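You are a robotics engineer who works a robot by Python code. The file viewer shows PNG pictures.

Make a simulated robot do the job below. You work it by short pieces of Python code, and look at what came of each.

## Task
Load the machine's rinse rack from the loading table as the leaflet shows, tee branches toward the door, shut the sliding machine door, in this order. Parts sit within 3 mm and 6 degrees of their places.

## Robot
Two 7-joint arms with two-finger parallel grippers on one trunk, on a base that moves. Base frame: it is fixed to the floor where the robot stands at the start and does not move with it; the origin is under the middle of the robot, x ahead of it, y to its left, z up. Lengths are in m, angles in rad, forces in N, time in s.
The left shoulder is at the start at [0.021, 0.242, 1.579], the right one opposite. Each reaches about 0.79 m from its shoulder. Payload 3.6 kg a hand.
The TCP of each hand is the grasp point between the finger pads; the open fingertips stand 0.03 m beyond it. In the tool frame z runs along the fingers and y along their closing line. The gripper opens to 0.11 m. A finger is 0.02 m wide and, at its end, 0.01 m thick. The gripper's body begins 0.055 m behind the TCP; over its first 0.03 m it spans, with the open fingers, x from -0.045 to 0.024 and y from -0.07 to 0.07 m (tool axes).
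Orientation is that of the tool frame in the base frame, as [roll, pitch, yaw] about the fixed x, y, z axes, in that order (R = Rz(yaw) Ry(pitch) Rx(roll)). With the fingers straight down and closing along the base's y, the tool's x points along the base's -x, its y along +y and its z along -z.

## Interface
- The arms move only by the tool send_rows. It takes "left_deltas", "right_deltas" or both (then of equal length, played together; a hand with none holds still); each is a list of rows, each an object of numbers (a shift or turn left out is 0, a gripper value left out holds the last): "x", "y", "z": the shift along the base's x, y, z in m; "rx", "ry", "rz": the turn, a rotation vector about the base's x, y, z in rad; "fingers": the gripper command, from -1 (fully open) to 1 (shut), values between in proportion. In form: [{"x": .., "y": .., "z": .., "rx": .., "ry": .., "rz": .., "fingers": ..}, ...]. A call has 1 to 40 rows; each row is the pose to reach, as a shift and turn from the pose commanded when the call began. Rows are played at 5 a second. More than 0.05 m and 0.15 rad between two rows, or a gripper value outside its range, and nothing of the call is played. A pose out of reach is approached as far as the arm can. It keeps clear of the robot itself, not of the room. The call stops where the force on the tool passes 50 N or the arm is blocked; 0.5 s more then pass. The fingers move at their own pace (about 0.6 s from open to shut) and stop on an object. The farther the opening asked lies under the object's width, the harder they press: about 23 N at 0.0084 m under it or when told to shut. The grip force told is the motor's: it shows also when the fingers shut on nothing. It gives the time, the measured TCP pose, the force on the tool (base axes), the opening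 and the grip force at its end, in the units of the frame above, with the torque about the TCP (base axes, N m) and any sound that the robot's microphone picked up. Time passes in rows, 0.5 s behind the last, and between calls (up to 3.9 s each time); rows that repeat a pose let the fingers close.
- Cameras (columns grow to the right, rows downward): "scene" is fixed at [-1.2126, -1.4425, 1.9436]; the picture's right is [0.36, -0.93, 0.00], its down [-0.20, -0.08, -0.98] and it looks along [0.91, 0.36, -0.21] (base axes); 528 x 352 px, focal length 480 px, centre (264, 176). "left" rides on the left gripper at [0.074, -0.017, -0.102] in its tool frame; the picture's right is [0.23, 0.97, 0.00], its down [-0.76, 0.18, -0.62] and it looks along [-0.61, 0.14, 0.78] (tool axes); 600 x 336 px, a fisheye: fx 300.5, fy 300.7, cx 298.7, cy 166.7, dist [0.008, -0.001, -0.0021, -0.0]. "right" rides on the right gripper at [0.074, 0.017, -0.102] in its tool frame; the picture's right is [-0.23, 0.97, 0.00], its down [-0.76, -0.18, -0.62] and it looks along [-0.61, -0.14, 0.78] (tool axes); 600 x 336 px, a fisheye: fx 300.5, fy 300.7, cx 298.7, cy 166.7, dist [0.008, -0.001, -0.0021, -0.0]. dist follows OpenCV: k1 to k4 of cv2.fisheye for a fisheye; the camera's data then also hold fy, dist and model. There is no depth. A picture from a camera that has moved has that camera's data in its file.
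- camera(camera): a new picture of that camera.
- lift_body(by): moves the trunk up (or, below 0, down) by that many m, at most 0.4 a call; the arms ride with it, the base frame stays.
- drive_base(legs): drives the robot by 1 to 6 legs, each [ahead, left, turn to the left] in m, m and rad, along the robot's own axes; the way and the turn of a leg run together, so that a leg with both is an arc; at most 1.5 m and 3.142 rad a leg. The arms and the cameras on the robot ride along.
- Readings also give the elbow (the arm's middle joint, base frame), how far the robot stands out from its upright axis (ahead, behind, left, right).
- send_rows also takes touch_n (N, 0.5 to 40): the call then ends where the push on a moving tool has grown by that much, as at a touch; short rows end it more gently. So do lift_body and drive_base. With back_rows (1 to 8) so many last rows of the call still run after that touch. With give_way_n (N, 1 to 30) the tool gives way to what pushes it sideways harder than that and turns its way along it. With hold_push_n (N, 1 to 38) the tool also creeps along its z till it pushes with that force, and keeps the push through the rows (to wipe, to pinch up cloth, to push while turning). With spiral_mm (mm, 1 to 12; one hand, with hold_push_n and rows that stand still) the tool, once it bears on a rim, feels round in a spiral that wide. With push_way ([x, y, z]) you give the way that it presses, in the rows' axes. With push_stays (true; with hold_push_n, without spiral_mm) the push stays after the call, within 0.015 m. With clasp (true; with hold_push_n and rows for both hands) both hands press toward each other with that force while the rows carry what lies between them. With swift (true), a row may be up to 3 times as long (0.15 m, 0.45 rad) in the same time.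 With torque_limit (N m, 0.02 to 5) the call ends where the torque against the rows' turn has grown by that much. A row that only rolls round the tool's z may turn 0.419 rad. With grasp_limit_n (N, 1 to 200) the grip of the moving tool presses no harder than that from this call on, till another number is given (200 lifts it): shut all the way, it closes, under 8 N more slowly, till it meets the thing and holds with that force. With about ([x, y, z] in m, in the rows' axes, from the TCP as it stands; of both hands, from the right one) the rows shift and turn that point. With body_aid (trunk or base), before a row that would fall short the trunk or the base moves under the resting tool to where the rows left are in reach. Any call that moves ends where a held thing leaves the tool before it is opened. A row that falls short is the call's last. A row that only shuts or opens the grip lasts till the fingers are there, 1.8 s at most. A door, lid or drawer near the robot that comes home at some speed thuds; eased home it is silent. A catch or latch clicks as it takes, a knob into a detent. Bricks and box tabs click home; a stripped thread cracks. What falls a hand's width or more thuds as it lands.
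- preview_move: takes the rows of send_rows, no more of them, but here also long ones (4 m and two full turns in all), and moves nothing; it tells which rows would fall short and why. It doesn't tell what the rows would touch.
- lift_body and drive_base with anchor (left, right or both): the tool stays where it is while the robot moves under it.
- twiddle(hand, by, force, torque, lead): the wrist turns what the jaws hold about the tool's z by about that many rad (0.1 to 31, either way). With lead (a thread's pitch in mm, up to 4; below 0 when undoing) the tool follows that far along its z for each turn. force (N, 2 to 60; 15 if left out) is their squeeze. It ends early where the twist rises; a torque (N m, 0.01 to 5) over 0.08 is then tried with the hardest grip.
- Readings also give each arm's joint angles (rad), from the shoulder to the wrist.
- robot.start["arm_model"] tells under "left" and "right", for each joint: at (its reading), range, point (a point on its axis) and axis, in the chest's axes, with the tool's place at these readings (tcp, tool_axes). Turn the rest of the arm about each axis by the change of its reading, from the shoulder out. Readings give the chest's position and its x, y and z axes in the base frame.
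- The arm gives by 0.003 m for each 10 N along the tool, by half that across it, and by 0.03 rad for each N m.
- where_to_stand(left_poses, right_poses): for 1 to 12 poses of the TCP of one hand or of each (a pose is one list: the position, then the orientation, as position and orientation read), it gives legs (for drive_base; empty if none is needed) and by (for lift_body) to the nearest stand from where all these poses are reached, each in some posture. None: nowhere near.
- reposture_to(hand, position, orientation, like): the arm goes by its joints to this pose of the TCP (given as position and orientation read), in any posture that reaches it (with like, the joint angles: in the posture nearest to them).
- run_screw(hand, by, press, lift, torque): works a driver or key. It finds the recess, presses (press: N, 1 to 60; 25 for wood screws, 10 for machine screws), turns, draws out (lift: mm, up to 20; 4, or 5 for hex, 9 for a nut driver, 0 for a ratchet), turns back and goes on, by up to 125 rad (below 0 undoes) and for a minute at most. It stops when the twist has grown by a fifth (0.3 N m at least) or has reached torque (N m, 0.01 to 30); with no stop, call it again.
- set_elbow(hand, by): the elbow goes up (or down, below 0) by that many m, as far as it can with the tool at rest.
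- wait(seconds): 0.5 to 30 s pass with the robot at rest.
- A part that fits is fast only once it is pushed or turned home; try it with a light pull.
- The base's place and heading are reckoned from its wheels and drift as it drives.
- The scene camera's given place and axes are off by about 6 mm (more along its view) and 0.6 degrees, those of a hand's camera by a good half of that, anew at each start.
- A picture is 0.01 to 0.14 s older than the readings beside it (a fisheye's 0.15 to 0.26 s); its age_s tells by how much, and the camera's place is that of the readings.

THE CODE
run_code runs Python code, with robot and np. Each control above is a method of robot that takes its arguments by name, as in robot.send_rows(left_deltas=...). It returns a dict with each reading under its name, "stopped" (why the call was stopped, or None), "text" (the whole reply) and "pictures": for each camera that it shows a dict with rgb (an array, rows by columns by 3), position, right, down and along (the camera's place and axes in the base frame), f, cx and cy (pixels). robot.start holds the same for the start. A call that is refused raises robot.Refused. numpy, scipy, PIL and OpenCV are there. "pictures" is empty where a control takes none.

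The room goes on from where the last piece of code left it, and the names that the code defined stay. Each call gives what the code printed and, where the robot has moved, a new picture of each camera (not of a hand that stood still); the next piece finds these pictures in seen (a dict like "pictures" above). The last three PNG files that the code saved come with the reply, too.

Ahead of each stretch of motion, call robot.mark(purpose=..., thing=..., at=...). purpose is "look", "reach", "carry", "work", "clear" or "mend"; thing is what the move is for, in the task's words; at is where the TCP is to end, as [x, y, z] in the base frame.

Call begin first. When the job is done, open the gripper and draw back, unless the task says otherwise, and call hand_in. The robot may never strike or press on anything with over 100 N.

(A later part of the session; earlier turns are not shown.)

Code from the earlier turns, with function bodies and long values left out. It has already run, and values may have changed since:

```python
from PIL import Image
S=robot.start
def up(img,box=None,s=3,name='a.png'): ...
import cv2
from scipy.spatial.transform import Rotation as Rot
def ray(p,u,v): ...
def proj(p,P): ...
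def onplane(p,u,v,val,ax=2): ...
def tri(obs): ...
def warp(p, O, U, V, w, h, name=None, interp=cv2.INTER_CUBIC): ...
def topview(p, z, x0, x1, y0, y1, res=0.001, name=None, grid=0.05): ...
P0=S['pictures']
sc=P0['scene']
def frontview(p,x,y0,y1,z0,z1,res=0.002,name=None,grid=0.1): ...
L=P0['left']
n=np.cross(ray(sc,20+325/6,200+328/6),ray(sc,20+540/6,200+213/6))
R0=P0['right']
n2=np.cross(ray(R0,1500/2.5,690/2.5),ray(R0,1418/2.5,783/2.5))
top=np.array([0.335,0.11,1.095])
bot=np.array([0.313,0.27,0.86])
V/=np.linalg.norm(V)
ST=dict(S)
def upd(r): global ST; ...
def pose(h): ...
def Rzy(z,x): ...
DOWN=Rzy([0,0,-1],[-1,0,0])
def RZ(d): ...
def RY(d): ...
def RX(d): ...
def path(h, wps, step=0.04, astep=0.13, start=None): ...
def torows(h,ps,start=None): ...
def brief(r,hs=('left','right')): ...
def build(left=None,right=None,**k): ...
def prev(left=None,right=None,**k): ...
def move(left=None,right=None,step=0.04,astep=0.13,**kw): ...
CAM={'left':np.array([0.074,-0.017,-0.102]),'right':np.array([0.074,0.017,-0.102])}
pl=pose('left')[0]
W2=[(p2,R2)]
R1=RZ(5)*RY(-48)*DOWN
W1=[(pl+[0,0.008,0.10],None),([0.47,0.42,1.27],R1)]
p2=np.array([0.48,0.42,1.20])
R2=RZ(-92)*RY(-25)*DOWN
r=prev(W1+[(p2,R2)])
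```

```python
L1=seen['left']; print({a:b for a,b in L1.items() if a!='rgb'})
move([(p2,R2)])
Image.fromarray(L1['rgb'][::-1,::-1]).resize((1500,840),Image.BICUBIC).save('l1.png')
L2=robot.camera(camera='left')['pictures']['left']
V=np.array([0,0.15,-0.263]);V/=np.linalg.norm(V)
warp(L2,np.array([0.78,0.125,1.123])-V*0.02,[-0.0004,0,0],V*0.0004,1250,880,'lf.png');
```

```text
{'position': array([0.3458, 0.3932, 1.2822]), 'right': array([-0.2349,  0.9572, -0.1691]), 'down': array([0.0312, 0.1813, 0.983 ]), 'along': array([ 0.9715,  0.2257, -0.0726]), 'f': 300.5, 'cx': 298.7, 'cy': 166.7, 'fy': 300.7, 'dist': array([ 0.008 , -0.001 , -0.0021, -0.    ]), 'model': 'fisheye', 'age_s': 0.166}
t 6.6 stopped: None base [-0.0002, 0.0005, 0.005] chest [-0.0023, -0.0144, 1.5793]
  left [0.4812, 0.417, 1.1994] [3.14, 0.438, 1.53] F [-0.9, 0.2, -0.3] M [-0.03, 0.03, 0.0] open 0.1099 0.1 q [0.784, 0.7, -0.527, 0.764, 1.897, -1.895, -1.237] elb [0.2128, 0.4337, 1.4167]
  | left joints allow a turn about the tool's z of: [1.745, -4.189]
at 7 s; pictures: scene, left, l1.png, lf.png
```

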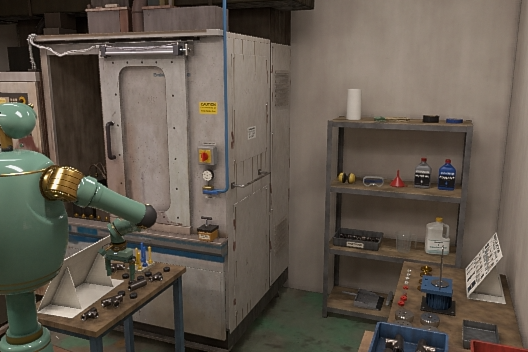

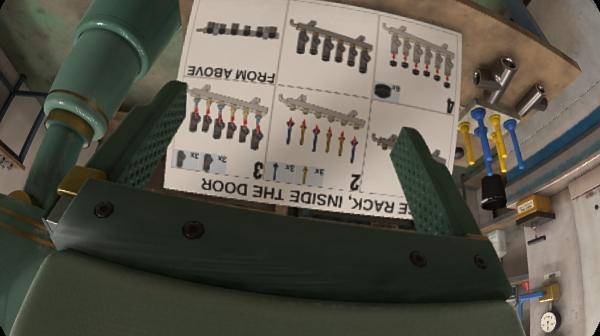

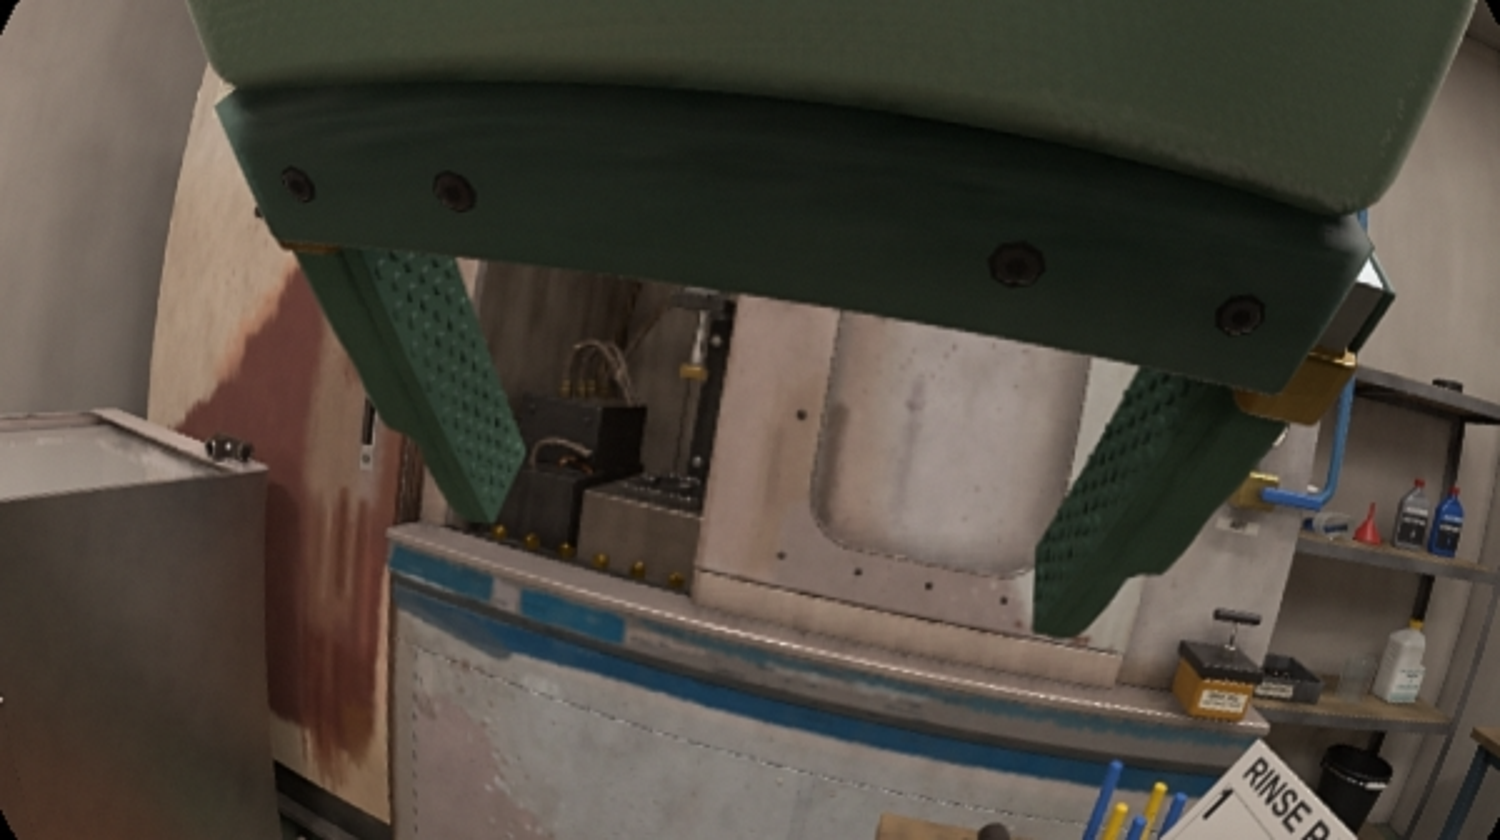

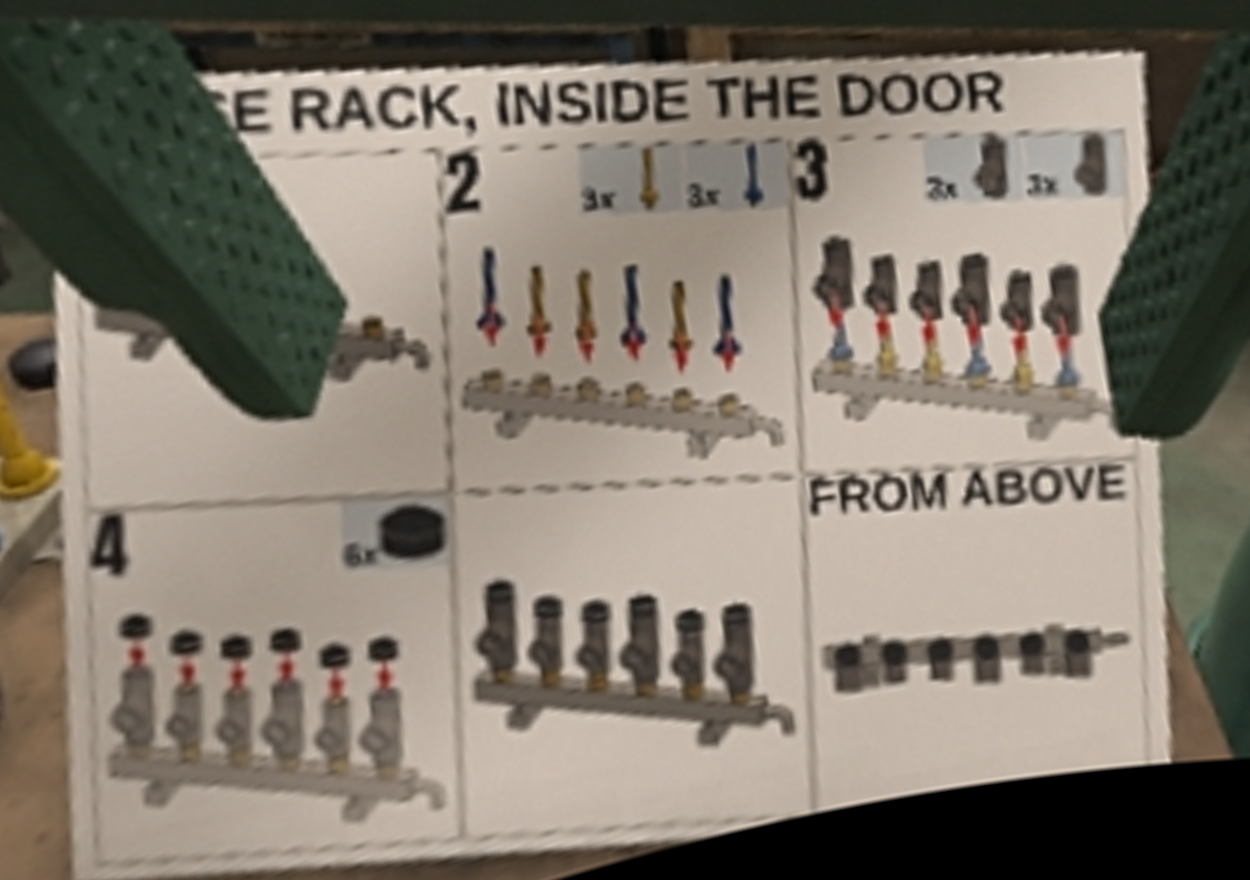

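```python
warp(L2,np.array([0.60,0.13,1.10]),[-0.0002,0,0],V*0.0002,1450,800,'lf.png',cv2.INTER_LANCZOS4);
Image.fromarray(L2['rgb'][::-1,::-1]).crop((0,90,200,336)).resize((1000,1230),Image.BICUBIC).save('a.png')
sc=robot.camera(camera='scene')['pictures']['scene']
up(sc['rgb'],(60,225,200,330),10,'s2.png')
```

```text
at 7 s; pictures: lf.png, a.png, s2.png
```

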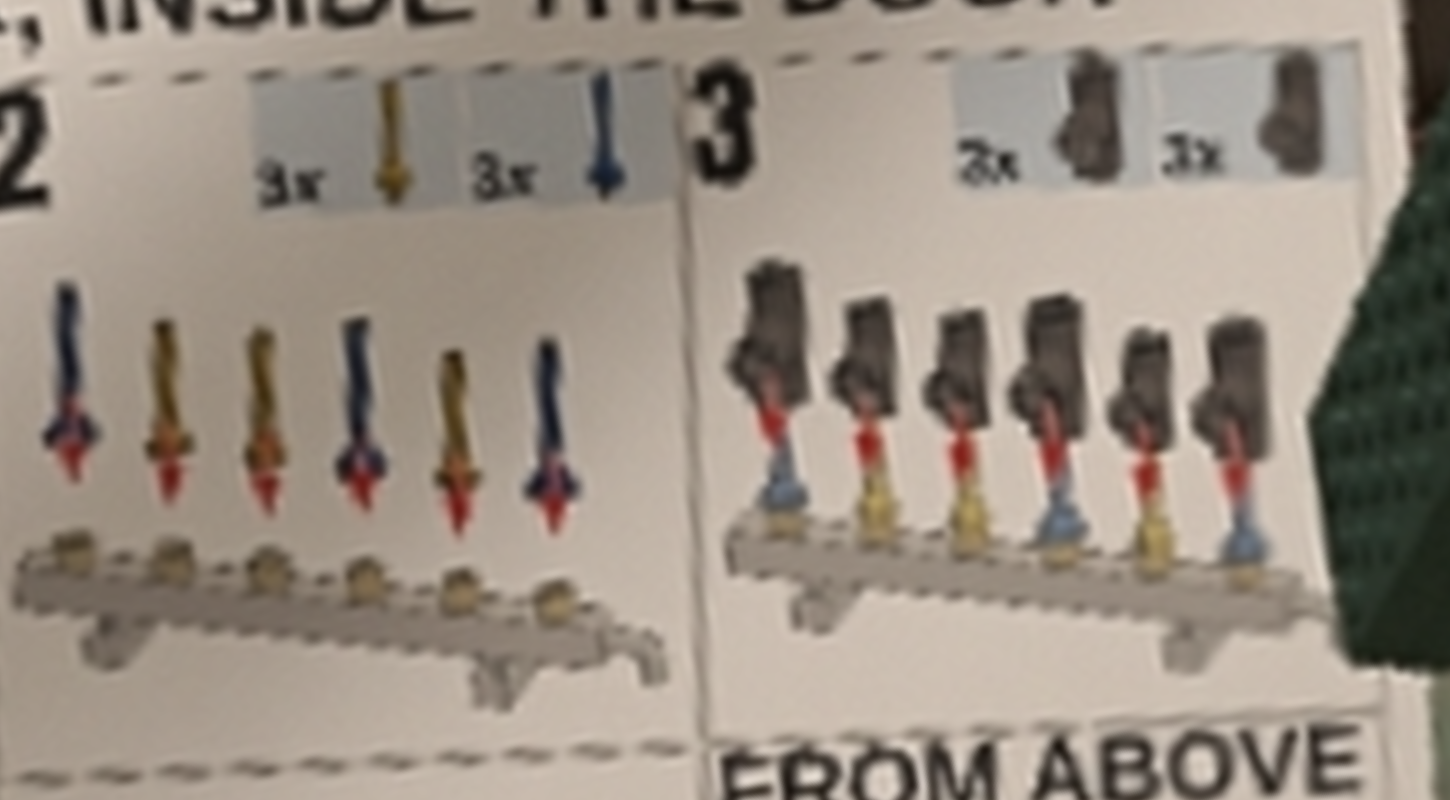

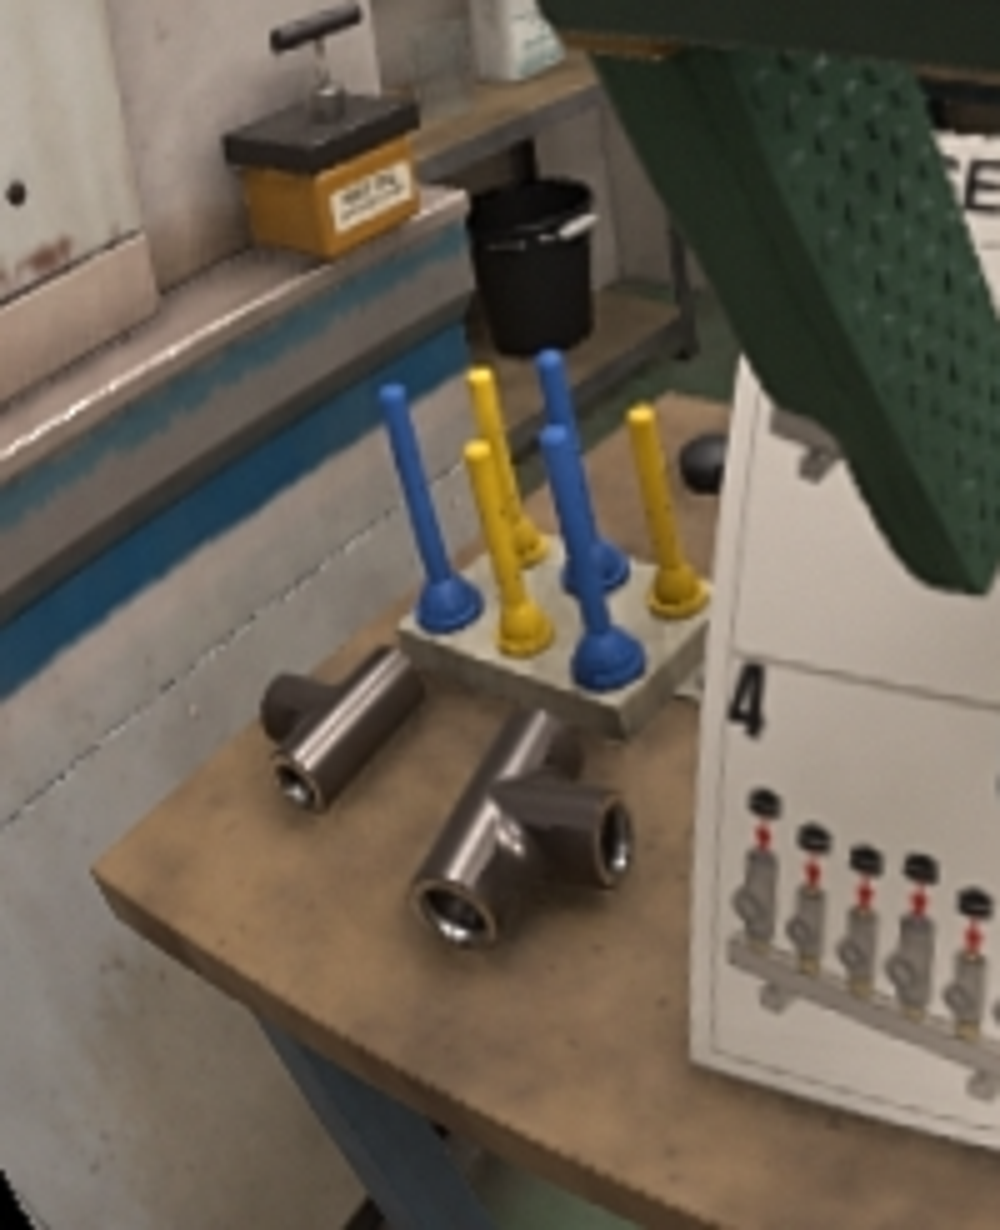

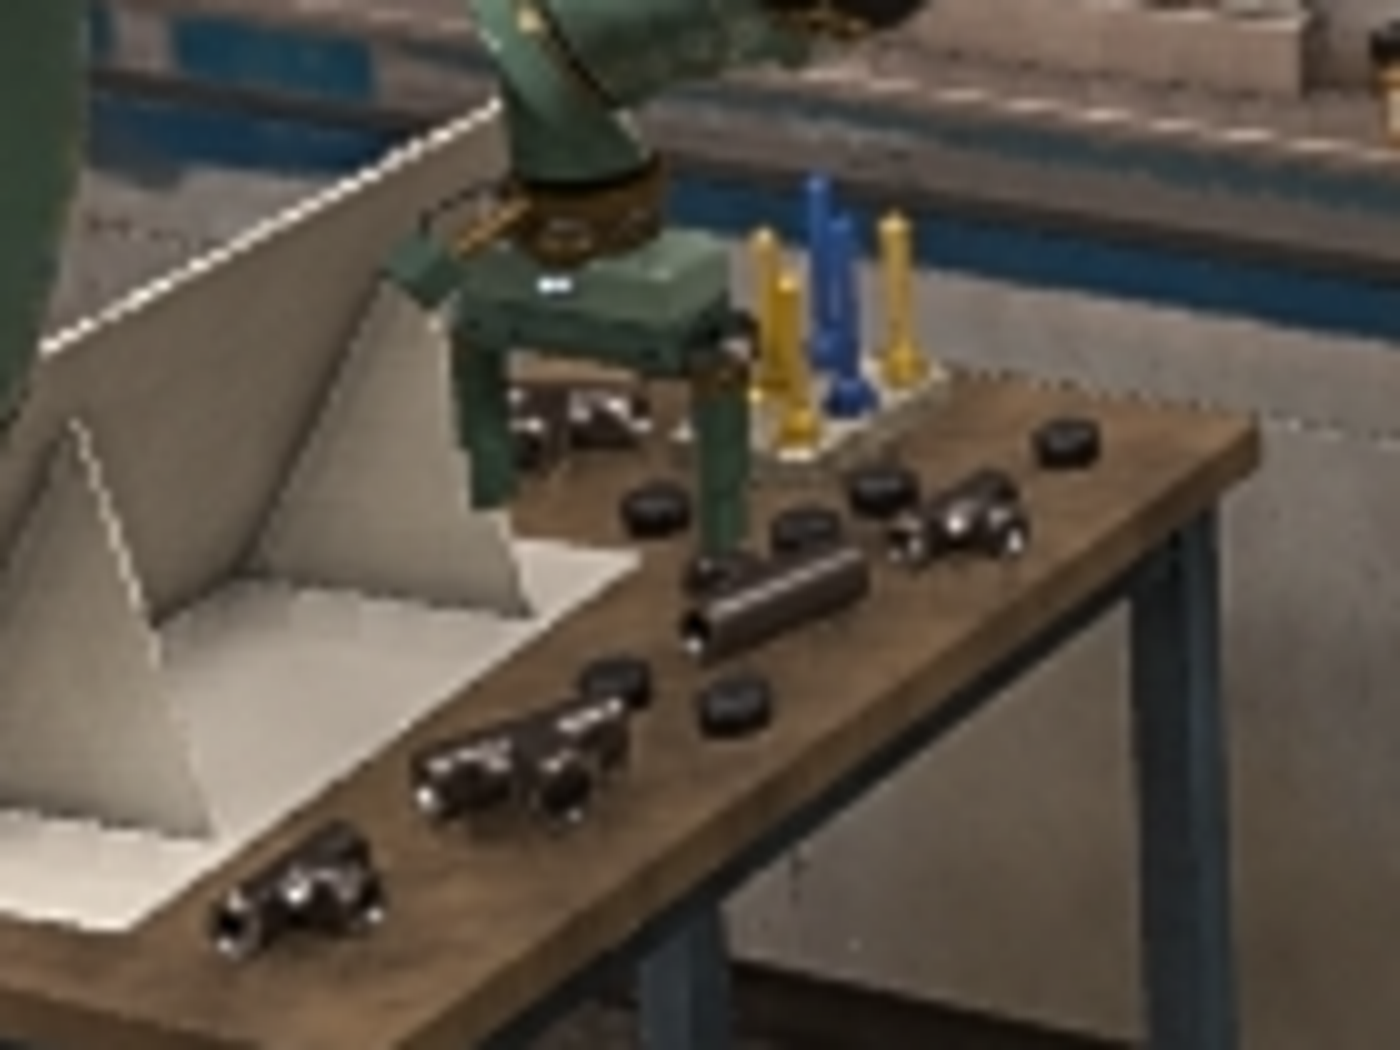

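```python
np.set_printoptions(precision=4,suppress=True,linewidth=160)
def fl(p,u,v,s=2.5,ox=0,oy=0): # coordinates in flipped, scaled picture -> raw
    return (p,599-((u+.5)/s-.5+ox),335-((v+.5)/s-.5+oy))
def zs(p,u,v,s,ox,oy): return (p,(u+.5)/s-.5+ox,(v+.5)/s-.5+oy)
sc0=P0['scene']
a=[(497,535),(531,541),(565,551),(601,561),(637,570),(677,579)]
b=[(338,90),(380,95),(427,100),(471,105),(518,110)]
for off in (0,1):
    for i in range(5): print(off,tri([fl(L1,*a[i+off]),zs(sc0,*b[i],6,20,200)]))
print('door bottom right',tri([fl(L1,1118,686),zs(sc0,1025,203,6,20,200)]))
print('bolt',tri([fl(L1,1003,600),zs(sc0,947,105,6,20,200)]))
print('ledge corner',tri([fl(L1,1266,727),zs(sc0,1215,268,6,20,200)]))
print('oil T',tri([fl(L1,1237,617),zs(sc0,1120,107,6,20,200)]))
print('oil T',tri([fl(L1,1237,617),fl(L2,315,28,5,0,90)]))
print('table corner FR',tri([fl(L2,665,393,5,0,90),zs(sc,1258,412,10,60,225)]))
print('table corner FL',tri([fl(L2,92,868,5,0,90),fl(L1,880,815)]))
for n,l2,l1 in [('blueFL',(392,385),None),('yelF',(480,368),(1159,783)),('blueMid',(550,352),(1181,794)),('yelNear',(641,406),None)]:
    pass
print(tri([fl(L2,392,385,5,0,90),zs(sc,820,175,10,60,225),fl(L1,1115,762)]))
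print(tri([fl(L2,480,368,5,0,90),zs(sc,895,212,10,60,225),fl(L1,1159,783)]))
print(tri([fl(L2,550,352,5,0,90),zs(sc,843,215,10,60,225),fl(L1,1181,794)]))
print(tri([fl(L2,641,406,5,0,90),zs(sc,787,275,10,60,225)]))
print(tri([fl(L2,477,442,5,0,90),zs(sc,765,230,10,60,225),fl(L1,1122,805)]))
print(tri([fl(L2,553,427,5,0,90),fl(L1,1139,818)]))
a=[topview(p,0.86,0.2,1.1,-0.15,0.45,0.001) for p in (sc,L2)]
Image.fromarray(np.hstack(a)).save('t2.png')
```

```text
0 (array([1.3646, 1.0121, 0.9463]), [array([ 0.1, -0.9]), array([-0.1, -0.5])])
0 (array([1.3614, 0.9461, 0.951 ]), [array([ 0.1, -1.6]), array([-0.1, -0.9])])
0 (array([1.3807, 0.8939, 0.9446]), [array([ 0.1, -1.5]), array([-0.1, -0.8])])
0 (array([1.3833, 0.8316, 0.9441]), [array([ 0.2, -1.3]), array([-0. , -0.7])])
0 (array([1.3982, 0.7761, 0.9401]), [array([ 0.2, -1.4]), array([-0. , -0.7])])
1 (array([1.2077, 0.8626, 1.005 ]), [array([ 0.1, -0.5]), array([-0. , -0.2])])
1 (array([1.2231, 0.8178, 0.9996]), [array([ 0.1, -0.4]), array([-0. , -0.2])])
1 (array([1.2481, 0.7746, 0.9915]), [array([ 0.1, -0.4]), array([-0. , -0.2])])
1 (array([1.2643, 0.7275, 0.9866]), [array([ 0.1, -0.5]), array([-0. , -0.2])])
1 (array([1.2778, 0.674 , 0.9835]), [array([ 0.1, -0.7]), array([-0. , -0.3])])
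door bottom right (array([1.3229, 0.0532, 0.9421]), [array([ 0.3, -1.8]), array([ 0.1, -0.9])])
bolt (array([1.4489, 0.2239, 0.9987]), [array([ 0.2, -2.6]), array([-0.1, -1.4])])
ledge corner (array([ 1.2942, -0.1849,  0.9162]), [array([ 0.4, -2.9]), array([ 0.2, -1.7])])
oil T (array([ 1.2918, -0.0798,  1.0718]), [array([ 0.1, -1.7]), array([-0. , -0.9])])
oil T (array([ 1.3134, -0.0893,  1.0684]), [array([ 0.3, -1.3]), array([0.3, 1.3])])
table corner FR (array([ 1.0239, -0.0831,  0.858 ]), [array([-0.5, -1. ]), array([ 0.1, -0.5])])
table corner FL (array([1.0411, 0.3505, 0.8537]), [array([0.3, 0.7]), array([ 0.4, -0.5])])
(array([0.9599, 0.1604, 0.9944]), [array([-0.7, -0.2]), array([ 0.3, -1.2]), array([ 1.2, -2.4])])
(array([0.9592, 0.1101, 0.979 ]), [array([-0.4, -0. ]), array([ 0.3, -1.1]), array([ 1. , -2.6])])
(array([0.9102, 0.1094, 0.9945]), [array([-0.8,  0.1]), array([ 0.3, -1.2]), array([ 1.5, -2.7])])
(array([0.8596, 0.1121, 0.975 ]), [array([-1.1, -2.2]), array([ 0.3, -0.9])])
(array([0.9088, 0.161 , 0.979 ]), [array([-1.2, -0.1]), array([ 0.4, -1.2]), array([ 1.9, -2.4])])
(array([0.869 , 0.1571, 0.9939]), [array([0.3, 1.1]), array([ 0.5, -1. ])])
at 7 s; pictures: t2.png
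```

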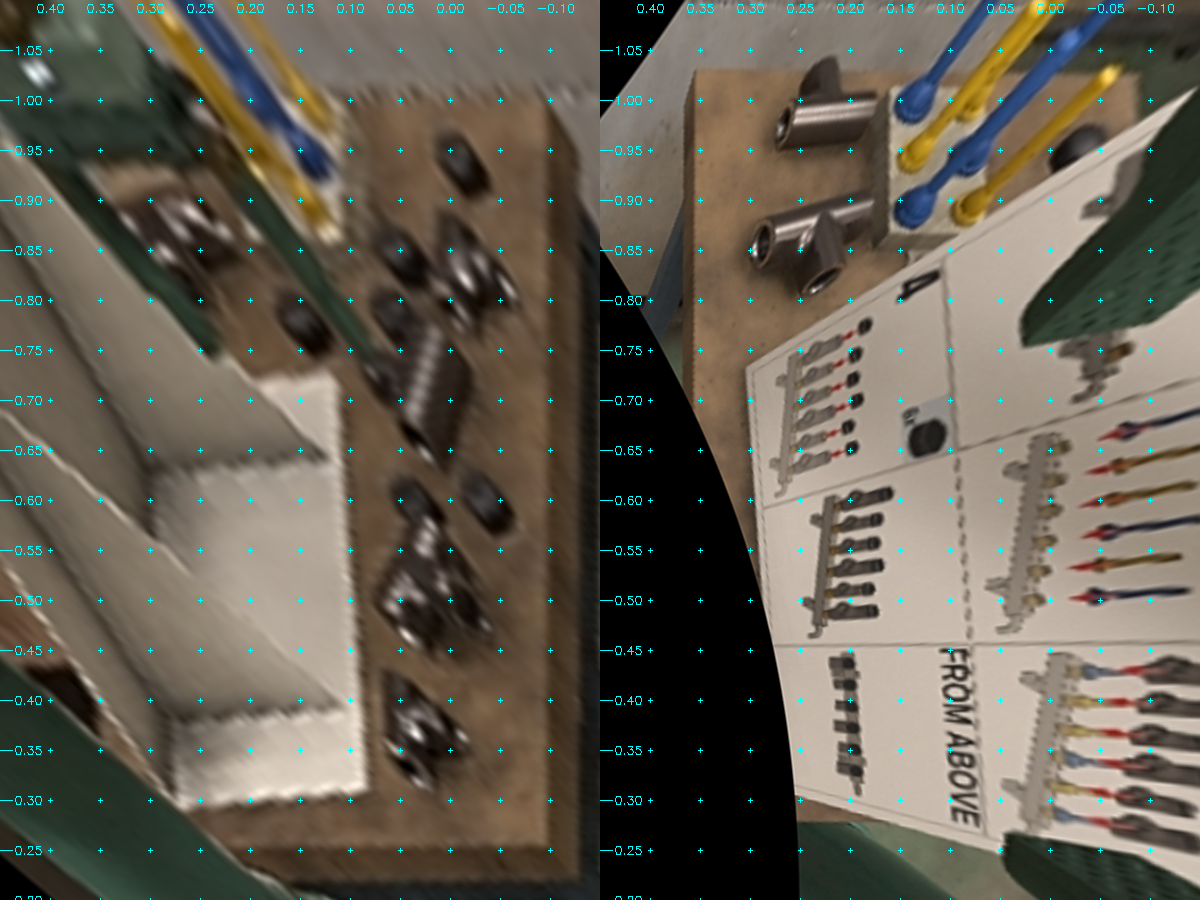

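```python
from scipy.optimize import least_squares
AM={h:{k:np.array(v,float) for k,v in m.items()} for h,m in S['arm_model'].items()}
def rod(a,t):
    K=np.array([[0,-a[2],a[1]],[a[2],0,-a[0]],[-a[1],a[0],0]]); return np.eye(3)+np.sin(t)*K+(1-np.cos(t))*K@K
for m in AM.values(): m['axis']/=np.linalg.norm(m['axis'],axis=1,keepdims=True)
def fk(h,q):
    m=AM[h]; R=np.eye(3); t=np.zeros(3); pts=[];axs=[]
    for i in range(7):
        pts.append(R@m['point'][i]+t); axs.append(R@m['axis'][i])
        Ri=rod(m['axis'][i],q[i]-m['at'][i]); t=t+R@(m['point'][i]-Ri@m['point'][i]); R=R@Ri
    return R@m['tcp']+t,R@m['tool_axes'].T,np.array(pts),np.array(axs)
def chest(st=None):
    st=st or ST
    return np.array(st['chest position']),np.array(st['chest axes']).T
def stand(x,y,hd,z):
    R=RZ(hd).as_matrix()@np.array([[1,0,0],[0,1,-0.0092],[0,0.0092,1]]); return np.array([x,y,z])+RZ(hd).apply([-0.002,-0.014,0]),R
def ik(h,p,R,ch,q0,it=60):
    c,C=ch; pt=C.T@(np.asarray(p)-c); Rt=C.T@R.as_matrix(); q=np.array(q0,float); lo,hi=AM[h]['range'].T; lo=lo+0.05;hi=hi-0.05
    for _ in range(it):
        P,Rm,pts,axs=fk(h,q)
        e=np.r_[pt-P,0.2*Rot.from_matrix(Rt@Rm.T).as_rotvec()]
        if np.linalg.norm(e)<3e-4: break
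        J=np.vstack([np.cross(axs,P-pts).T,0.2*axs.T])
        dq=J.T@np.linalg.solve(J@J.T+2e-4*np.eye(6),e)
        dq*=min(1,0.4/np.abs(dq).max()); q=np.clip(q+dq,lo,hi)
    return q,np.linalg.norm(e),pts@C.T+c
rng=np.random.default_rng(0)
def iks(h,p,R,ch,n=12):
    out=[]
    lo,hi=AM[h]['range'].T
    for i in range(n):
        q0=ST[h+'_joint angles'] if i==0 else rng.uniform(lo,hi)*0.8
        q,e,pts=ik(h,p,R,ch,q0)
        if e<1e-3: out.append((q,pts))
    return out
for h in ('left','right'):
    P,Rm,pts,axs=fk(h,ST[h+'_joint angles']); c,C=chest()
    print(h,C@P+c,pose(h)[0],(Rot.from_matrix(C@Rm)*pose(h)[1].inv()).as_rotvec()); print(pts@C.T+c)
    print(np.degrees(np.arccos(axs[4]@axs[5])),np.degrees(np.arccos(axs[5]@axs[6])))
print(ST['stands out'])
print('cabinet corner',[onplane(*fl(L1,265,468),y,1) for y in (1.3,1.4,1.5)],[onplane(L,1430/2.5,25/2.5,z) for z in (0,0.05)],[onplane(L,1185/2.5,545/2.5,z) for z in (0,0.1)],[onplane(L,1480/2.5,20/2.5,z) for z in (0,0.1)])
frontview(L1,1.31,0.2,1.5,0.6,1.5,0.001,'f.png');
```

```text
left [0.4827 0.4282 1.1927] [0.4812 0.417  1.1994] [-0.0086  0.0036 -0.0013]
[[0.0206 0.1738 1.5783]
 [0.0206 0.2419 1.5783]
 [0.0711 0.3022 1.5275]
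 [0.2134 0.4317 1.4201]
 [0.2961 0.4712 1.3893]
 [0.4863 0.5101 1.364 ]
 [0.4853 0.4865 1.3145]]
59.98862990555569 59.98608370192385
right [ 0.3775 -0.1547  1.1087] [ 0.3751 -0.165   1.11  ] [-0.0066  0.0022  0.0031]
[[ 0.0206 -0.1735  1.5783]
 [ 0.0206 -0.2415  1.5783]
 [ 0.0856 -0.2917  1.5333]
 [ 0.2487 -0.384   1.4175]
 [ 0.3038 -0.3206  1.3698]
 [ 0.3774 -0.1535  1.2987]
 [ 0.3774 -0.1539  1.2437]]
59.98962949189457 59.99190710565976
[0.552, 0.271, 0.557, 0.464]
cabinet corner [array([1.114 , 1.3   , 1.0193]), array([1.1988, 1.4   , 0.9903]), array([1.2835, 1.5   , 0.9613])] [array([-0.0407,  1.4455,  0.    ]), array([-0.0262,  1.3906,  0.05  ])] [array([1.3912, 1.6262, 0.    ]), array([1.2994, 1.5011, 0.1   ])] [array([-0.1382,  1.5959,  0.    ]), array([-0.101 ,  1.4732,  0.1   ])]
at 7 s; pictures: f.png
```

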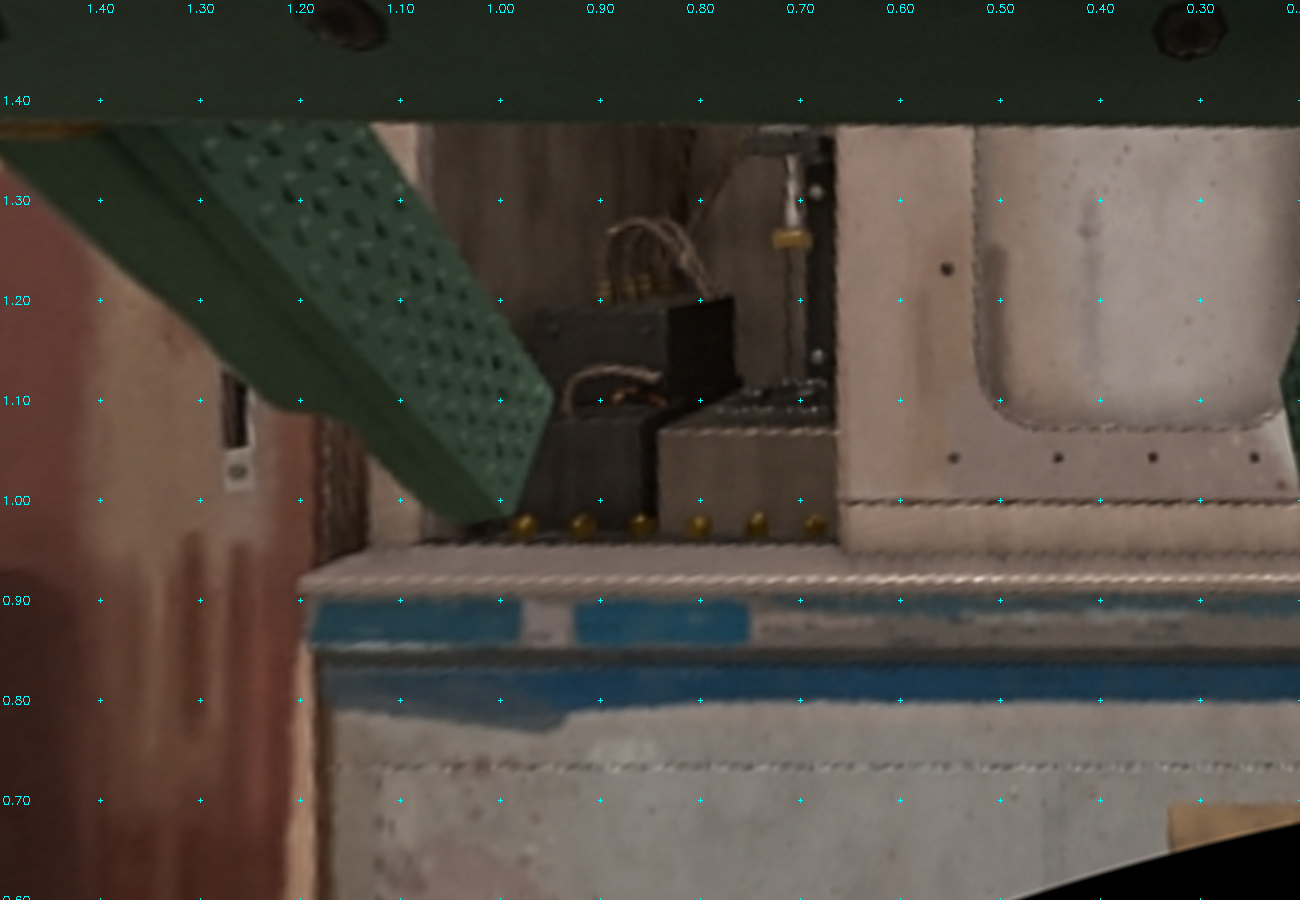

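```python
a=[topview(L2,z,-0.6,0.7,-0.7,0.5,0.002,grid=0.1) for z in (0.0,0.25)]
Image.fromarray(np.hstack(a)).save('t2.png')
up(L2['rgb'],(0,0,260,200),5,'a.png')
```

```text
at 7 s; pictures: t2.png, a.png
```

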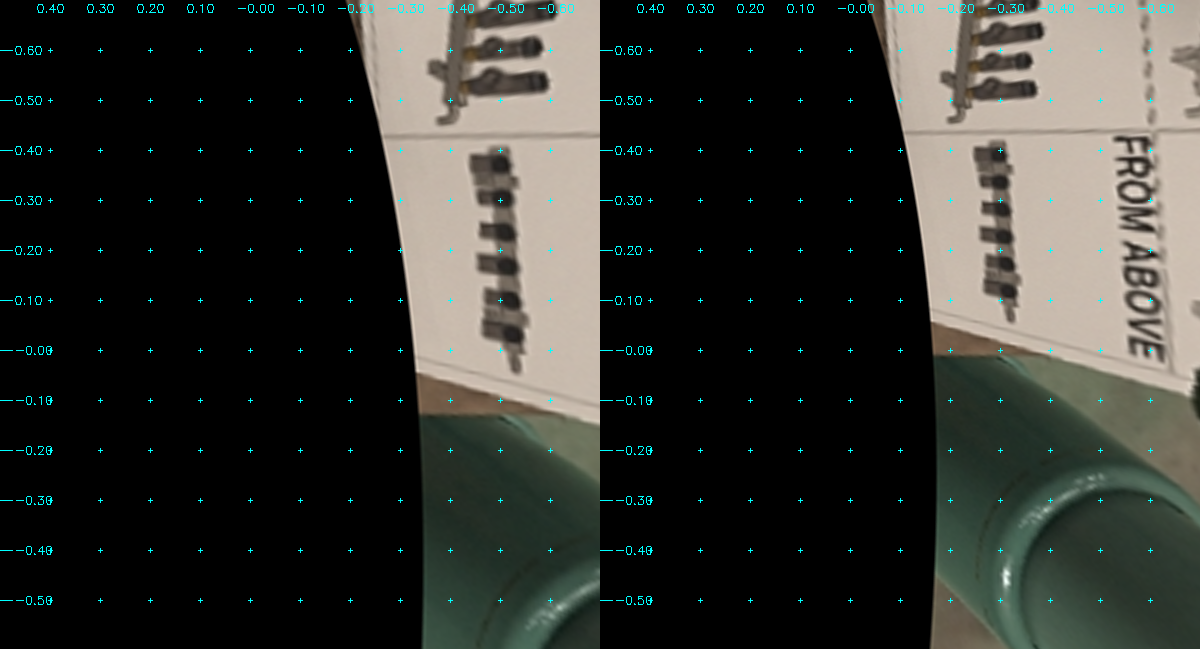

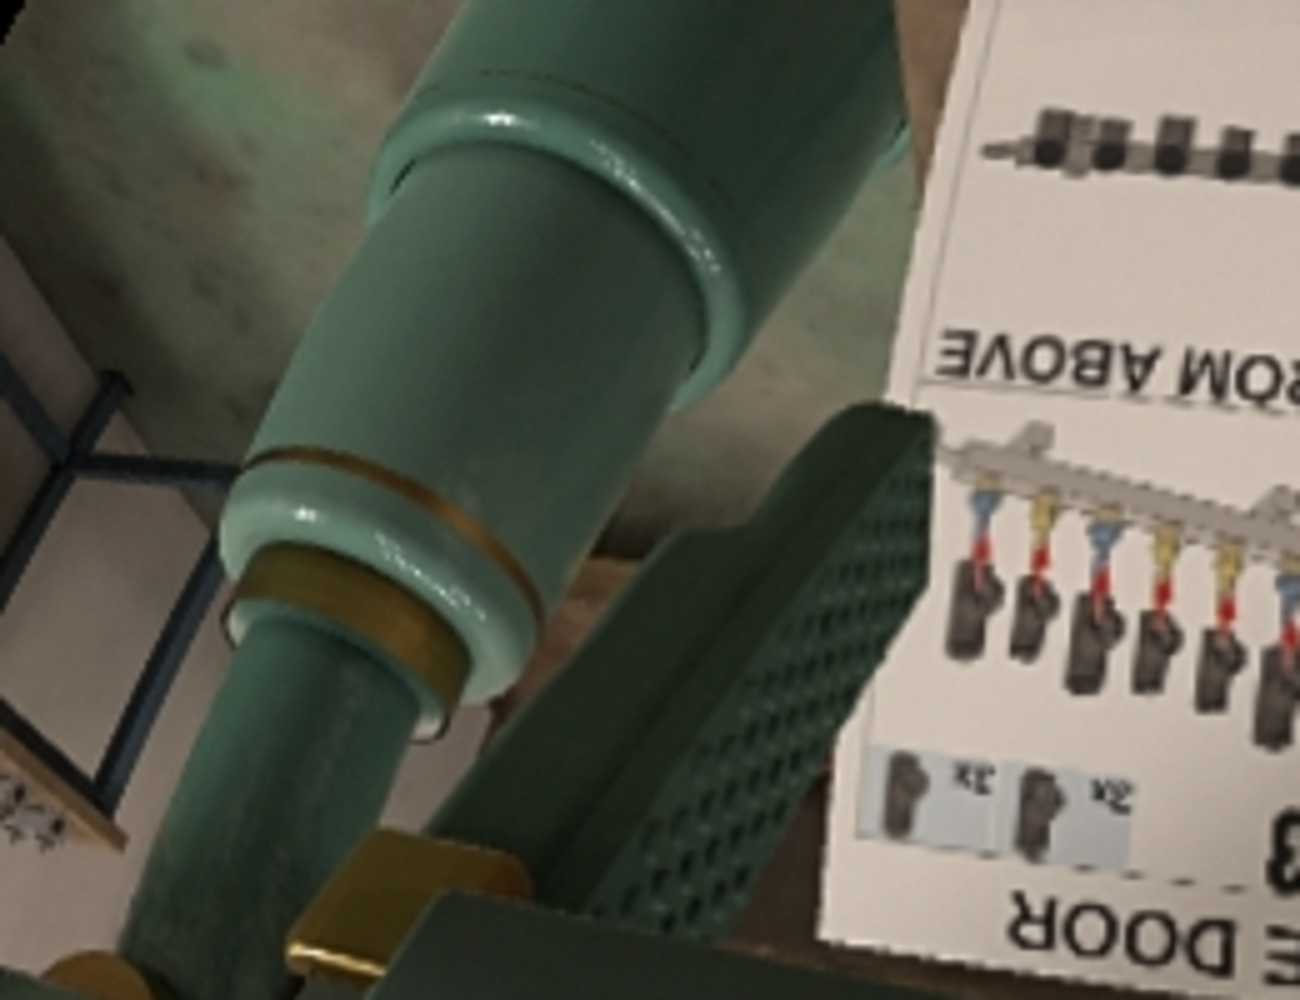

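```python
def TR(az,tilt,roll=0): # tool pointing to azimuth az, tilted from straight down; camera on the near side
    return RZ(az)*RY(-tilt)*DOWN*RZ(roll)
def show(h,p,R,ch,n=40):
    s=iks(h,p,R,ch,n); c,C=ch
    print(h,np.round(p,3),len(s))
    rows=[]
    for q,pts in s:
        sh,el,wr=pts[1],pts[3],pts[5]; u=(wr-sh)/np.linalg.norm(wr-sh)
        dn=np.array([0,0,-1.])+u*u[2]; dn/=np.linalg.norm(dn); o=np.cross(u,dn)*(1 if h=='left' else -1)
        e=el-sh; sw=np.degrees(np.arctan2(e@o,e@dn))
        rows.append((np.sign(q[5]),sw,q,el,np.linalg.norm(wr-sh)))
    last=None
    for b,sw,q,el,d in sorted(rows,key=lambda r:(r[0],r[1])):
        if -20<sw<170 and (last is None or last[0]!=b or sw-last[1]>22):
            print('   %+d sw%4.0f'%(b,sw),np.round(q,2),np.round(el,2),round(d,3)); last=(b,sw)
chA=stand(0.82,0.66,-85,1.40); chB=stand(0.86,0.88,0,1.40)
show('left',[0.96,0.11,0.96],TR(-100,25),chA)
show('right',[0.86,0.11,0.96],TR(-62,25),chA)
show('left',[1.22,1.05,1.16],TR(0,25),chB)
show('right',[1.22,0.71,1.16],TR(0,25),chB)
show('left',[1.38,1.01,1.06],TR(0,25),chB)
show('right',[1.38,0.85,1.06],TR(10,25),chB)
```

```text
left [0.96 0.11 0.96] 23
   -1 sw -17 [ 0.53 -0.29  0.02  1.05  0.19 -1.37  0.23] [0.99 0.48 1.15] 0.549
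   -1 sw  34 [ 0.68  0.11 -0.76  1.05  0.74 -1.32  0.72] [1.09 0.45 1.17] 0.549
   -1 sw  60 [ 0.86  0.23 -1.19  1.05  0.97 -1.17  0.9 ] [1.13 0.42 1.21] 0.549
   -1 sw  96 [ 1.16  0.25 -1.81  1.05  1.23 -0.89  1.09] [1.14 0.38 1.27] 0.549
   -1 sw 123 [ 1.37  0.15 -2.26  1.05  1.43 -0.63  1.19] [1.11 0.36 1.32] 0.549
   +1 sw   6 [ 0.56 -0.09 -0.33  1.05  2.81  1.38  2.82] [1.04 0.47 1.15] 0.549
   +1 sw  61 [ 0.87  0.23 -1.19  1.05 -2.81  1.17 -2.88] [1.13 0.42 1.21] 0.549
   +1 sw 111 [ 1.29  0.2  -2.07  1.05 -2.18  0.75 -2.37] [1.13 0.37 1.3 ] 0.549
   +1 sw 139 [ 1.46  0.05 -2.52  1.05 -1.81  0.47 -2.17] [1.09 0.35 1.34] 0.549
right [0.86 0.11 0.96] 23
   -1 sw -15 [ 0.58 -0.35 -0.11  0.9   0.18 -1.3   0.25] [0.71 0.44 1.17] 0.566
   -1 sw  26 [ 0.71 -0.08 -0.74  0.9   0.65 -1.27  0.6 ] [0.65 0.41 1.18] 0.566
   -1 sw  87 [ 1.11  0.06 -1.72  0.9   1.24 -0.93  0.95] [0.62 0.34 1.26] 0.566
   +1 sw -15 [ 0.58 -0.35 -0.11  0.9   2.6   1.3   2.67] [0.71 0.44 1.17] 0.566
   +1 sw  57 [ 0.9   0.04 -1.23  0.9  -2.79  1.14 -2.95] [0.62 0.37 1.21] 0.566
   +1 sw 101 [ 1.21  0.04 -1.95  0.9  -2.2   0.82 -2.58] [0.62 0.33 1.28] 0.566
   +1 sw 138 [ 1.41 -0.13 -2.52  0.9  -1.62  0.49 -2.4 ] [0.66 0.32 1.33] 0.566
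left [1.22 1.05 1.16] 15
   -1 sw  40 [ 0.49  0.51 -0.66  2.38  1.74 -2.81  2.2 ] [1.03 1.26 1.16] 0.277
   -1 sw  70 [ 0.96  0.8  -1.18  2.38  1.55 -2.18  2.13] [1.08 1.33 1.27] 0.277
   -1 sw  94 [ 1.51  0.83 -1.77  2.38  1.45 -1.74  2.16] [1.11 1.33 1.38] 0.277
   +1 sw  89 [ 1.4   0.85 -1.66  2.38 -2.81  1.82 -2.13] [1.11 1.34 1.36] 0.277
right [1.22 0.71 1.16] 7
   -1 sw  63 [ 0.81  0.75 -1.02  2.39  1.58 -2.31  2.12] [1.07 0.44 1.24] 0.276
   -1 sw 129 [ 2.11  0.55 -2.45  2.39  1.28 -1.14  2.29] [1.13 0.49 1.52] 0.277
   +1 sw  89 [ 1.4   0.85 -1.65  2.39 -2.81  1.82 -2.14] [1.1  0.42 1.36] 0.277
left [1.38 1.01 1.06] 25
   -1 sw -15 [ 0.41 -0.29 -0.05  1.58  0.32 -1.91  0.66] [1.03 1.03 1.14] 0.465
   -1 sw  24 [ 0.55  0.15 -0.54  1.58  0.81 -1.95  1.17] [1.06 1.15 1.15] 0.465
   -1 sw  63 [ 0.91  0.46 -1.17  1.58  1.13 -1.67  1.5 ] [1.12 1.24 1.23] 0.465
   +1 sw -12 [ 0.42 -0.25 -0.09  1.58  2.27  1.92  2.61] [1.03 1.04 1.13] 0.465
   +1 sw  17 [ 0.51  0.08 -0.45  1.58  2.6   1.96  2.95] [1.06 1.13 1.14] 0.465
   +1 sw  78 [ 1.11  0.5  -1.45  1.58 -2.81  1.51 -2.43] [1.14 1.25 1.27] 0.465
   +1 sw 108 [ 1.5   0.45 -2.01  1.58 -2.45  1.15 -2.04] [1.17 1.23 1.36] 0.465
right [1.38 0.85 1.06] 22
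   -1 sw -12 [ 0.46 -0.35 -0.23  1.42  0.32 -1.84  0.68] [1.04 0.75 1.15] 0.493
   -1 sw  30 [ 0.68  0.05 -0.78  1.42  0.85 -1.84  1.17] [1.09 0.64 1.17] 0.493
   -1 sw  71 [ 1.09  0.26 -1.41  1.42  1.18 -1.53  1.47] [1.16 0.59 1.26] 0.493
   -1 sw 111 [ 1.52  0.19 -2.05  1.42  1.39 -1.07  1.62] [1.19 0.61 1.37] 0.493
   +1 sw -12 [ 0.46 -0.35 -0.23  1.42  2.3   1.84  2.66] [1.04 0.75 1.15] 0.493
   +1 sw  74 [ 1.12  0.26 -1.46  1.42 -2.81  1.5  -2.53] [1.16 0.59 1.27] 0.493
   +1 sw  97 [ 1.38  0.24 -1.84  1.42 -2.5   1.24 -2.24] [1.18 0.59 1.33] 0.493
at 7 s; pictures: none, as the robot has not moved
```

```python
ch=chest()
pr=np.array([0.40,-0.19,1.32]);Rr=TR(5,30)
qr,e,pts=ik('right',pr,Rr,ch,[0.6,0.5,-0.7,2.2,1.5,-2.3,1.9]); print(qr,e,pts[3])
q0=np.array(ST['right_joint angles'])
for t in np.linspace(0,1,9):
    P,Rm,pts,_=fk('right',q0+(qr-q0)*t); print(np.round(ch[1]@P+ch[0],3),np.round(Rm[:,2],2),np.round(ch[1]@pts[3]+ch[0],2))
show('right',pr,Rr,ch)
prev([([0.40,0.19,1.32],TR(-5,30),-0.0)]);
```

```text
[ 0.4672  0.6325 -0.6454  2.2857  1.2726 -2.2027  1.5939] 1.5327754745970885e-05 [ 0.1591 -0.4118  1.3547]
[ 0.378 -0.155  1.109] [ 0.   -0.02 -1.  ] [ 0.25 -0.38  1.42]
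[ 0.357 -0.038  1.162] [-0.06  0.54 -0.84] [ 0.24 -0.39  1.41]
[0.372 0.035 1.264] [ 0.06  0.9  -0.43] [ 0.23 -0.39  1.4 ]
[0.421 0.041 1.364] [ 0.35  0.94 -0.04] [ 0.22 -0.39  1.39]
[ 0.477 -0.005  1.417] [0.68 0.72 0.11] [ 0.21 -0.4   1.38]
[ 0.511 -0.069  1.413] [ 0.9   0.43 -0.03] [ 0.2  -0.4   1.37]
[ 0.503 -0.123  1.375] [ 0.91  0.21 -0.36] [ 0.18 -0.4   1.37]
[ 0.458 -0.16   1.337] [ 0.73  0.1  -0.67] [ 0.17 -0.41  1.36]
[ 0.4  -0.19  1.32] [ 0.5   0.04 -0.87] [ 0.16 -0.41  1.35]
right [ 0.4  -0.19  1.32] 22
   -1 sw   8 [ 0.21  0.09 -0.21  2.29  1.08 -2.54  1.19] [ 0.11 -0.26  1.28] 0.303
   -1 sw  36 [ 0.36  0.5  -0.5   2.29  1.25 -2.33  1.52] [ 0.14 -0.38  1.32] 0.303
   -1 sw  74 [ 0.92  0.89 -1.19  2.29  1.27 -1.83  1.76] [ 0.2  -0.47  1.45] 0.303
   -1 sw 128 [-1.1   2.51  0.65  2.29  1.06 -1.06  2.16] [ 0.26 -0.41  1.68] 0.303
   +1 sw 129 [ 2.06  0.62 -2.52  2.29 -2.65  1.04 -1.52] [ 0.27 -0.41  1.68] 0.303
every row is in reach
at 7 s; pictures: scene
```

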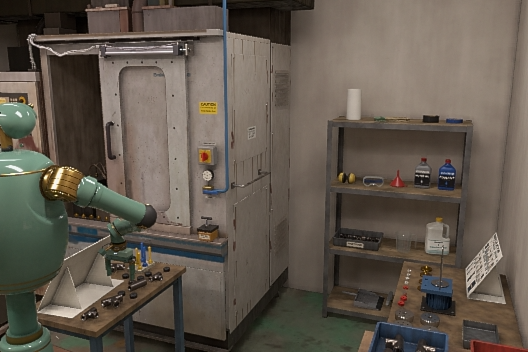

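```python
def legto(x,y,hd,cur=None):
    x0,y0,h0=cur if cur is not None else ST['robot x, y, heading']
    th=(np.radians(hd)-h0+np.pi)%(2*np.pi)-np.pi
    d=rod(np.array([0,0,1.]),-h0)[:2,:2]@np.array([x-x0,y-y0])
    if abs(th)<1e-4: return [float(d[0]),float(d[1]),0.0]
    Vm=np.array([[np.sin(th),-(1-np.cos(th))],[1-np.cos(th),np.sin(th)]])/th
    v=np.linalg.solve(Vm,d); return [float(v[0]),float(v[1]),float(th)]
robot.mark(purpose='reach',thing='blue lances',at=[0.96,0.16,0.97])
move(left=[([0.40,0.22,1.32],TR(-5,30),0.3)],right=[([0.385,-0.20,1.24],None,0.3)])
r=upd(robot.reposture_to(hand='right',position=list(map(float,pr)),orientation=list(map(float,Rr.as_euler('xyz'))),like=list(map(float,qr)))); brief(r); print(r['stands out'])
```

```text
t 10.3 stopped: None base [-0.0002, 0.0005, 0.005] chest [-0.0034, -0.0135, 1.5808]
  left [0.4019, 0.2215, 1.3167] [-3.141, 0.519, 3.06] F [0.3, -0.2, -0.1] M [0.01, 0.01, -0.02] open 0.0384 0.0 q [0.469, 0.838, -0.653, 2.267, 1.25, -1.93, 1.47] elb [0.1406, 0.463, 1.3913]
  right [0.3868, -0.2003, 1.2384] [-3.141, -0.001, 3.139] F [-0.7, -0.2, 0.6] M [-0.02, 0.01, -0.02] open 0.039 0.1 q [1.236, 0.75, -1.635, 1.873, -2.395, 1.649, -2.473] elb [0.2525, -0.4329, 1.4917]
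  | left joints allow a turn about the tool's z of: [4.712, -2.094]
  | right joints allow a turn about the tool's z of: [5.76, -0.698]
t 15.7 stopped: None base [-0.0003, 0.0005, 0.005] chest [-0.0034, -0.0138, 1.5805]
  left [0.4017, 0.2215, 1.3163] [-3.141, 0.521, 3.06] F [0.1, 0.4, -1.1] M [0.01, 0.01, 0.0] open 0.0384 0.0 q [0.468, 0.838, -0.653, 2.267, 1.248, -1.93, 1.47] elb [0.1406, 0.463, 1.3913]
  right [0.4005, -0.1899, 1.3198] [3.139, 0.527, -3.055] F [0.6, -0.2, 1.1] M [-0.04, -0.01, 0.01] open 0.039 0.1 q [0.517, 0.614, -0.71, 2.264, 1.271, -2.215, 1.637] elb [0.1679, -0.4096, 1.3556]
[0.427, 0.271, 0.524, 0.494]
at 16 s; pictures: scene, right, left
```

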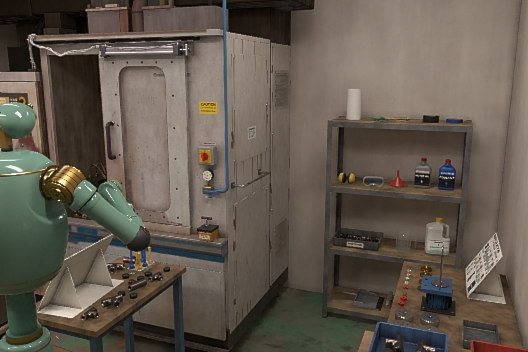

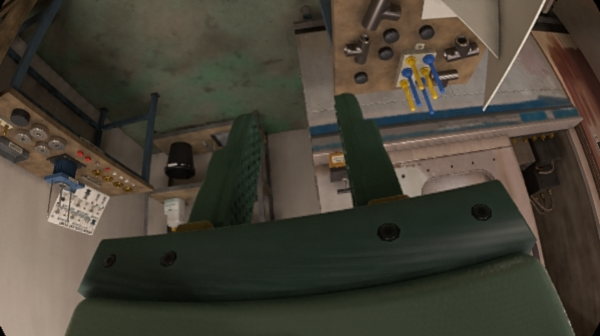

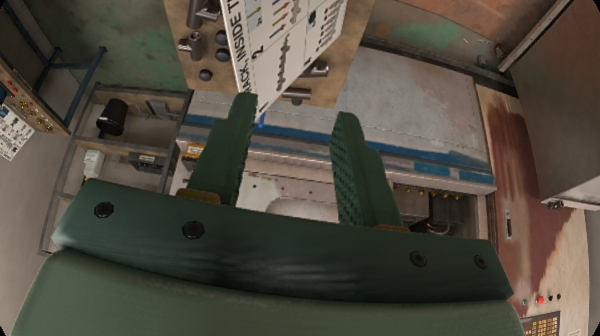

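```python
L3=seen['left'];R3=seen['right'];sc3=seen['scene']
def flipv(p,name,s=2.5,box=None):
    im=Image.fromarray(p['rgb'][::-1,::-1])
    if box: im=im.crop(box)
    im.resize((int(im.width*s),int(im.height*s)),Image.BICUBIC).save(name)
a=[topview(p,0.86,0.6,1.1,-0.15,0.45,0.0008) for p in (R3,L3)]
Image.fromarray(np.hstack(a)).save('t2.png')
flipv(L3,'l.png',5,(0,90,300,336)); flipv(R3,'r.png',5,(0,110,310,336))
```

```text
at 16 s; pictures: t2.png, l.png, r.png
```

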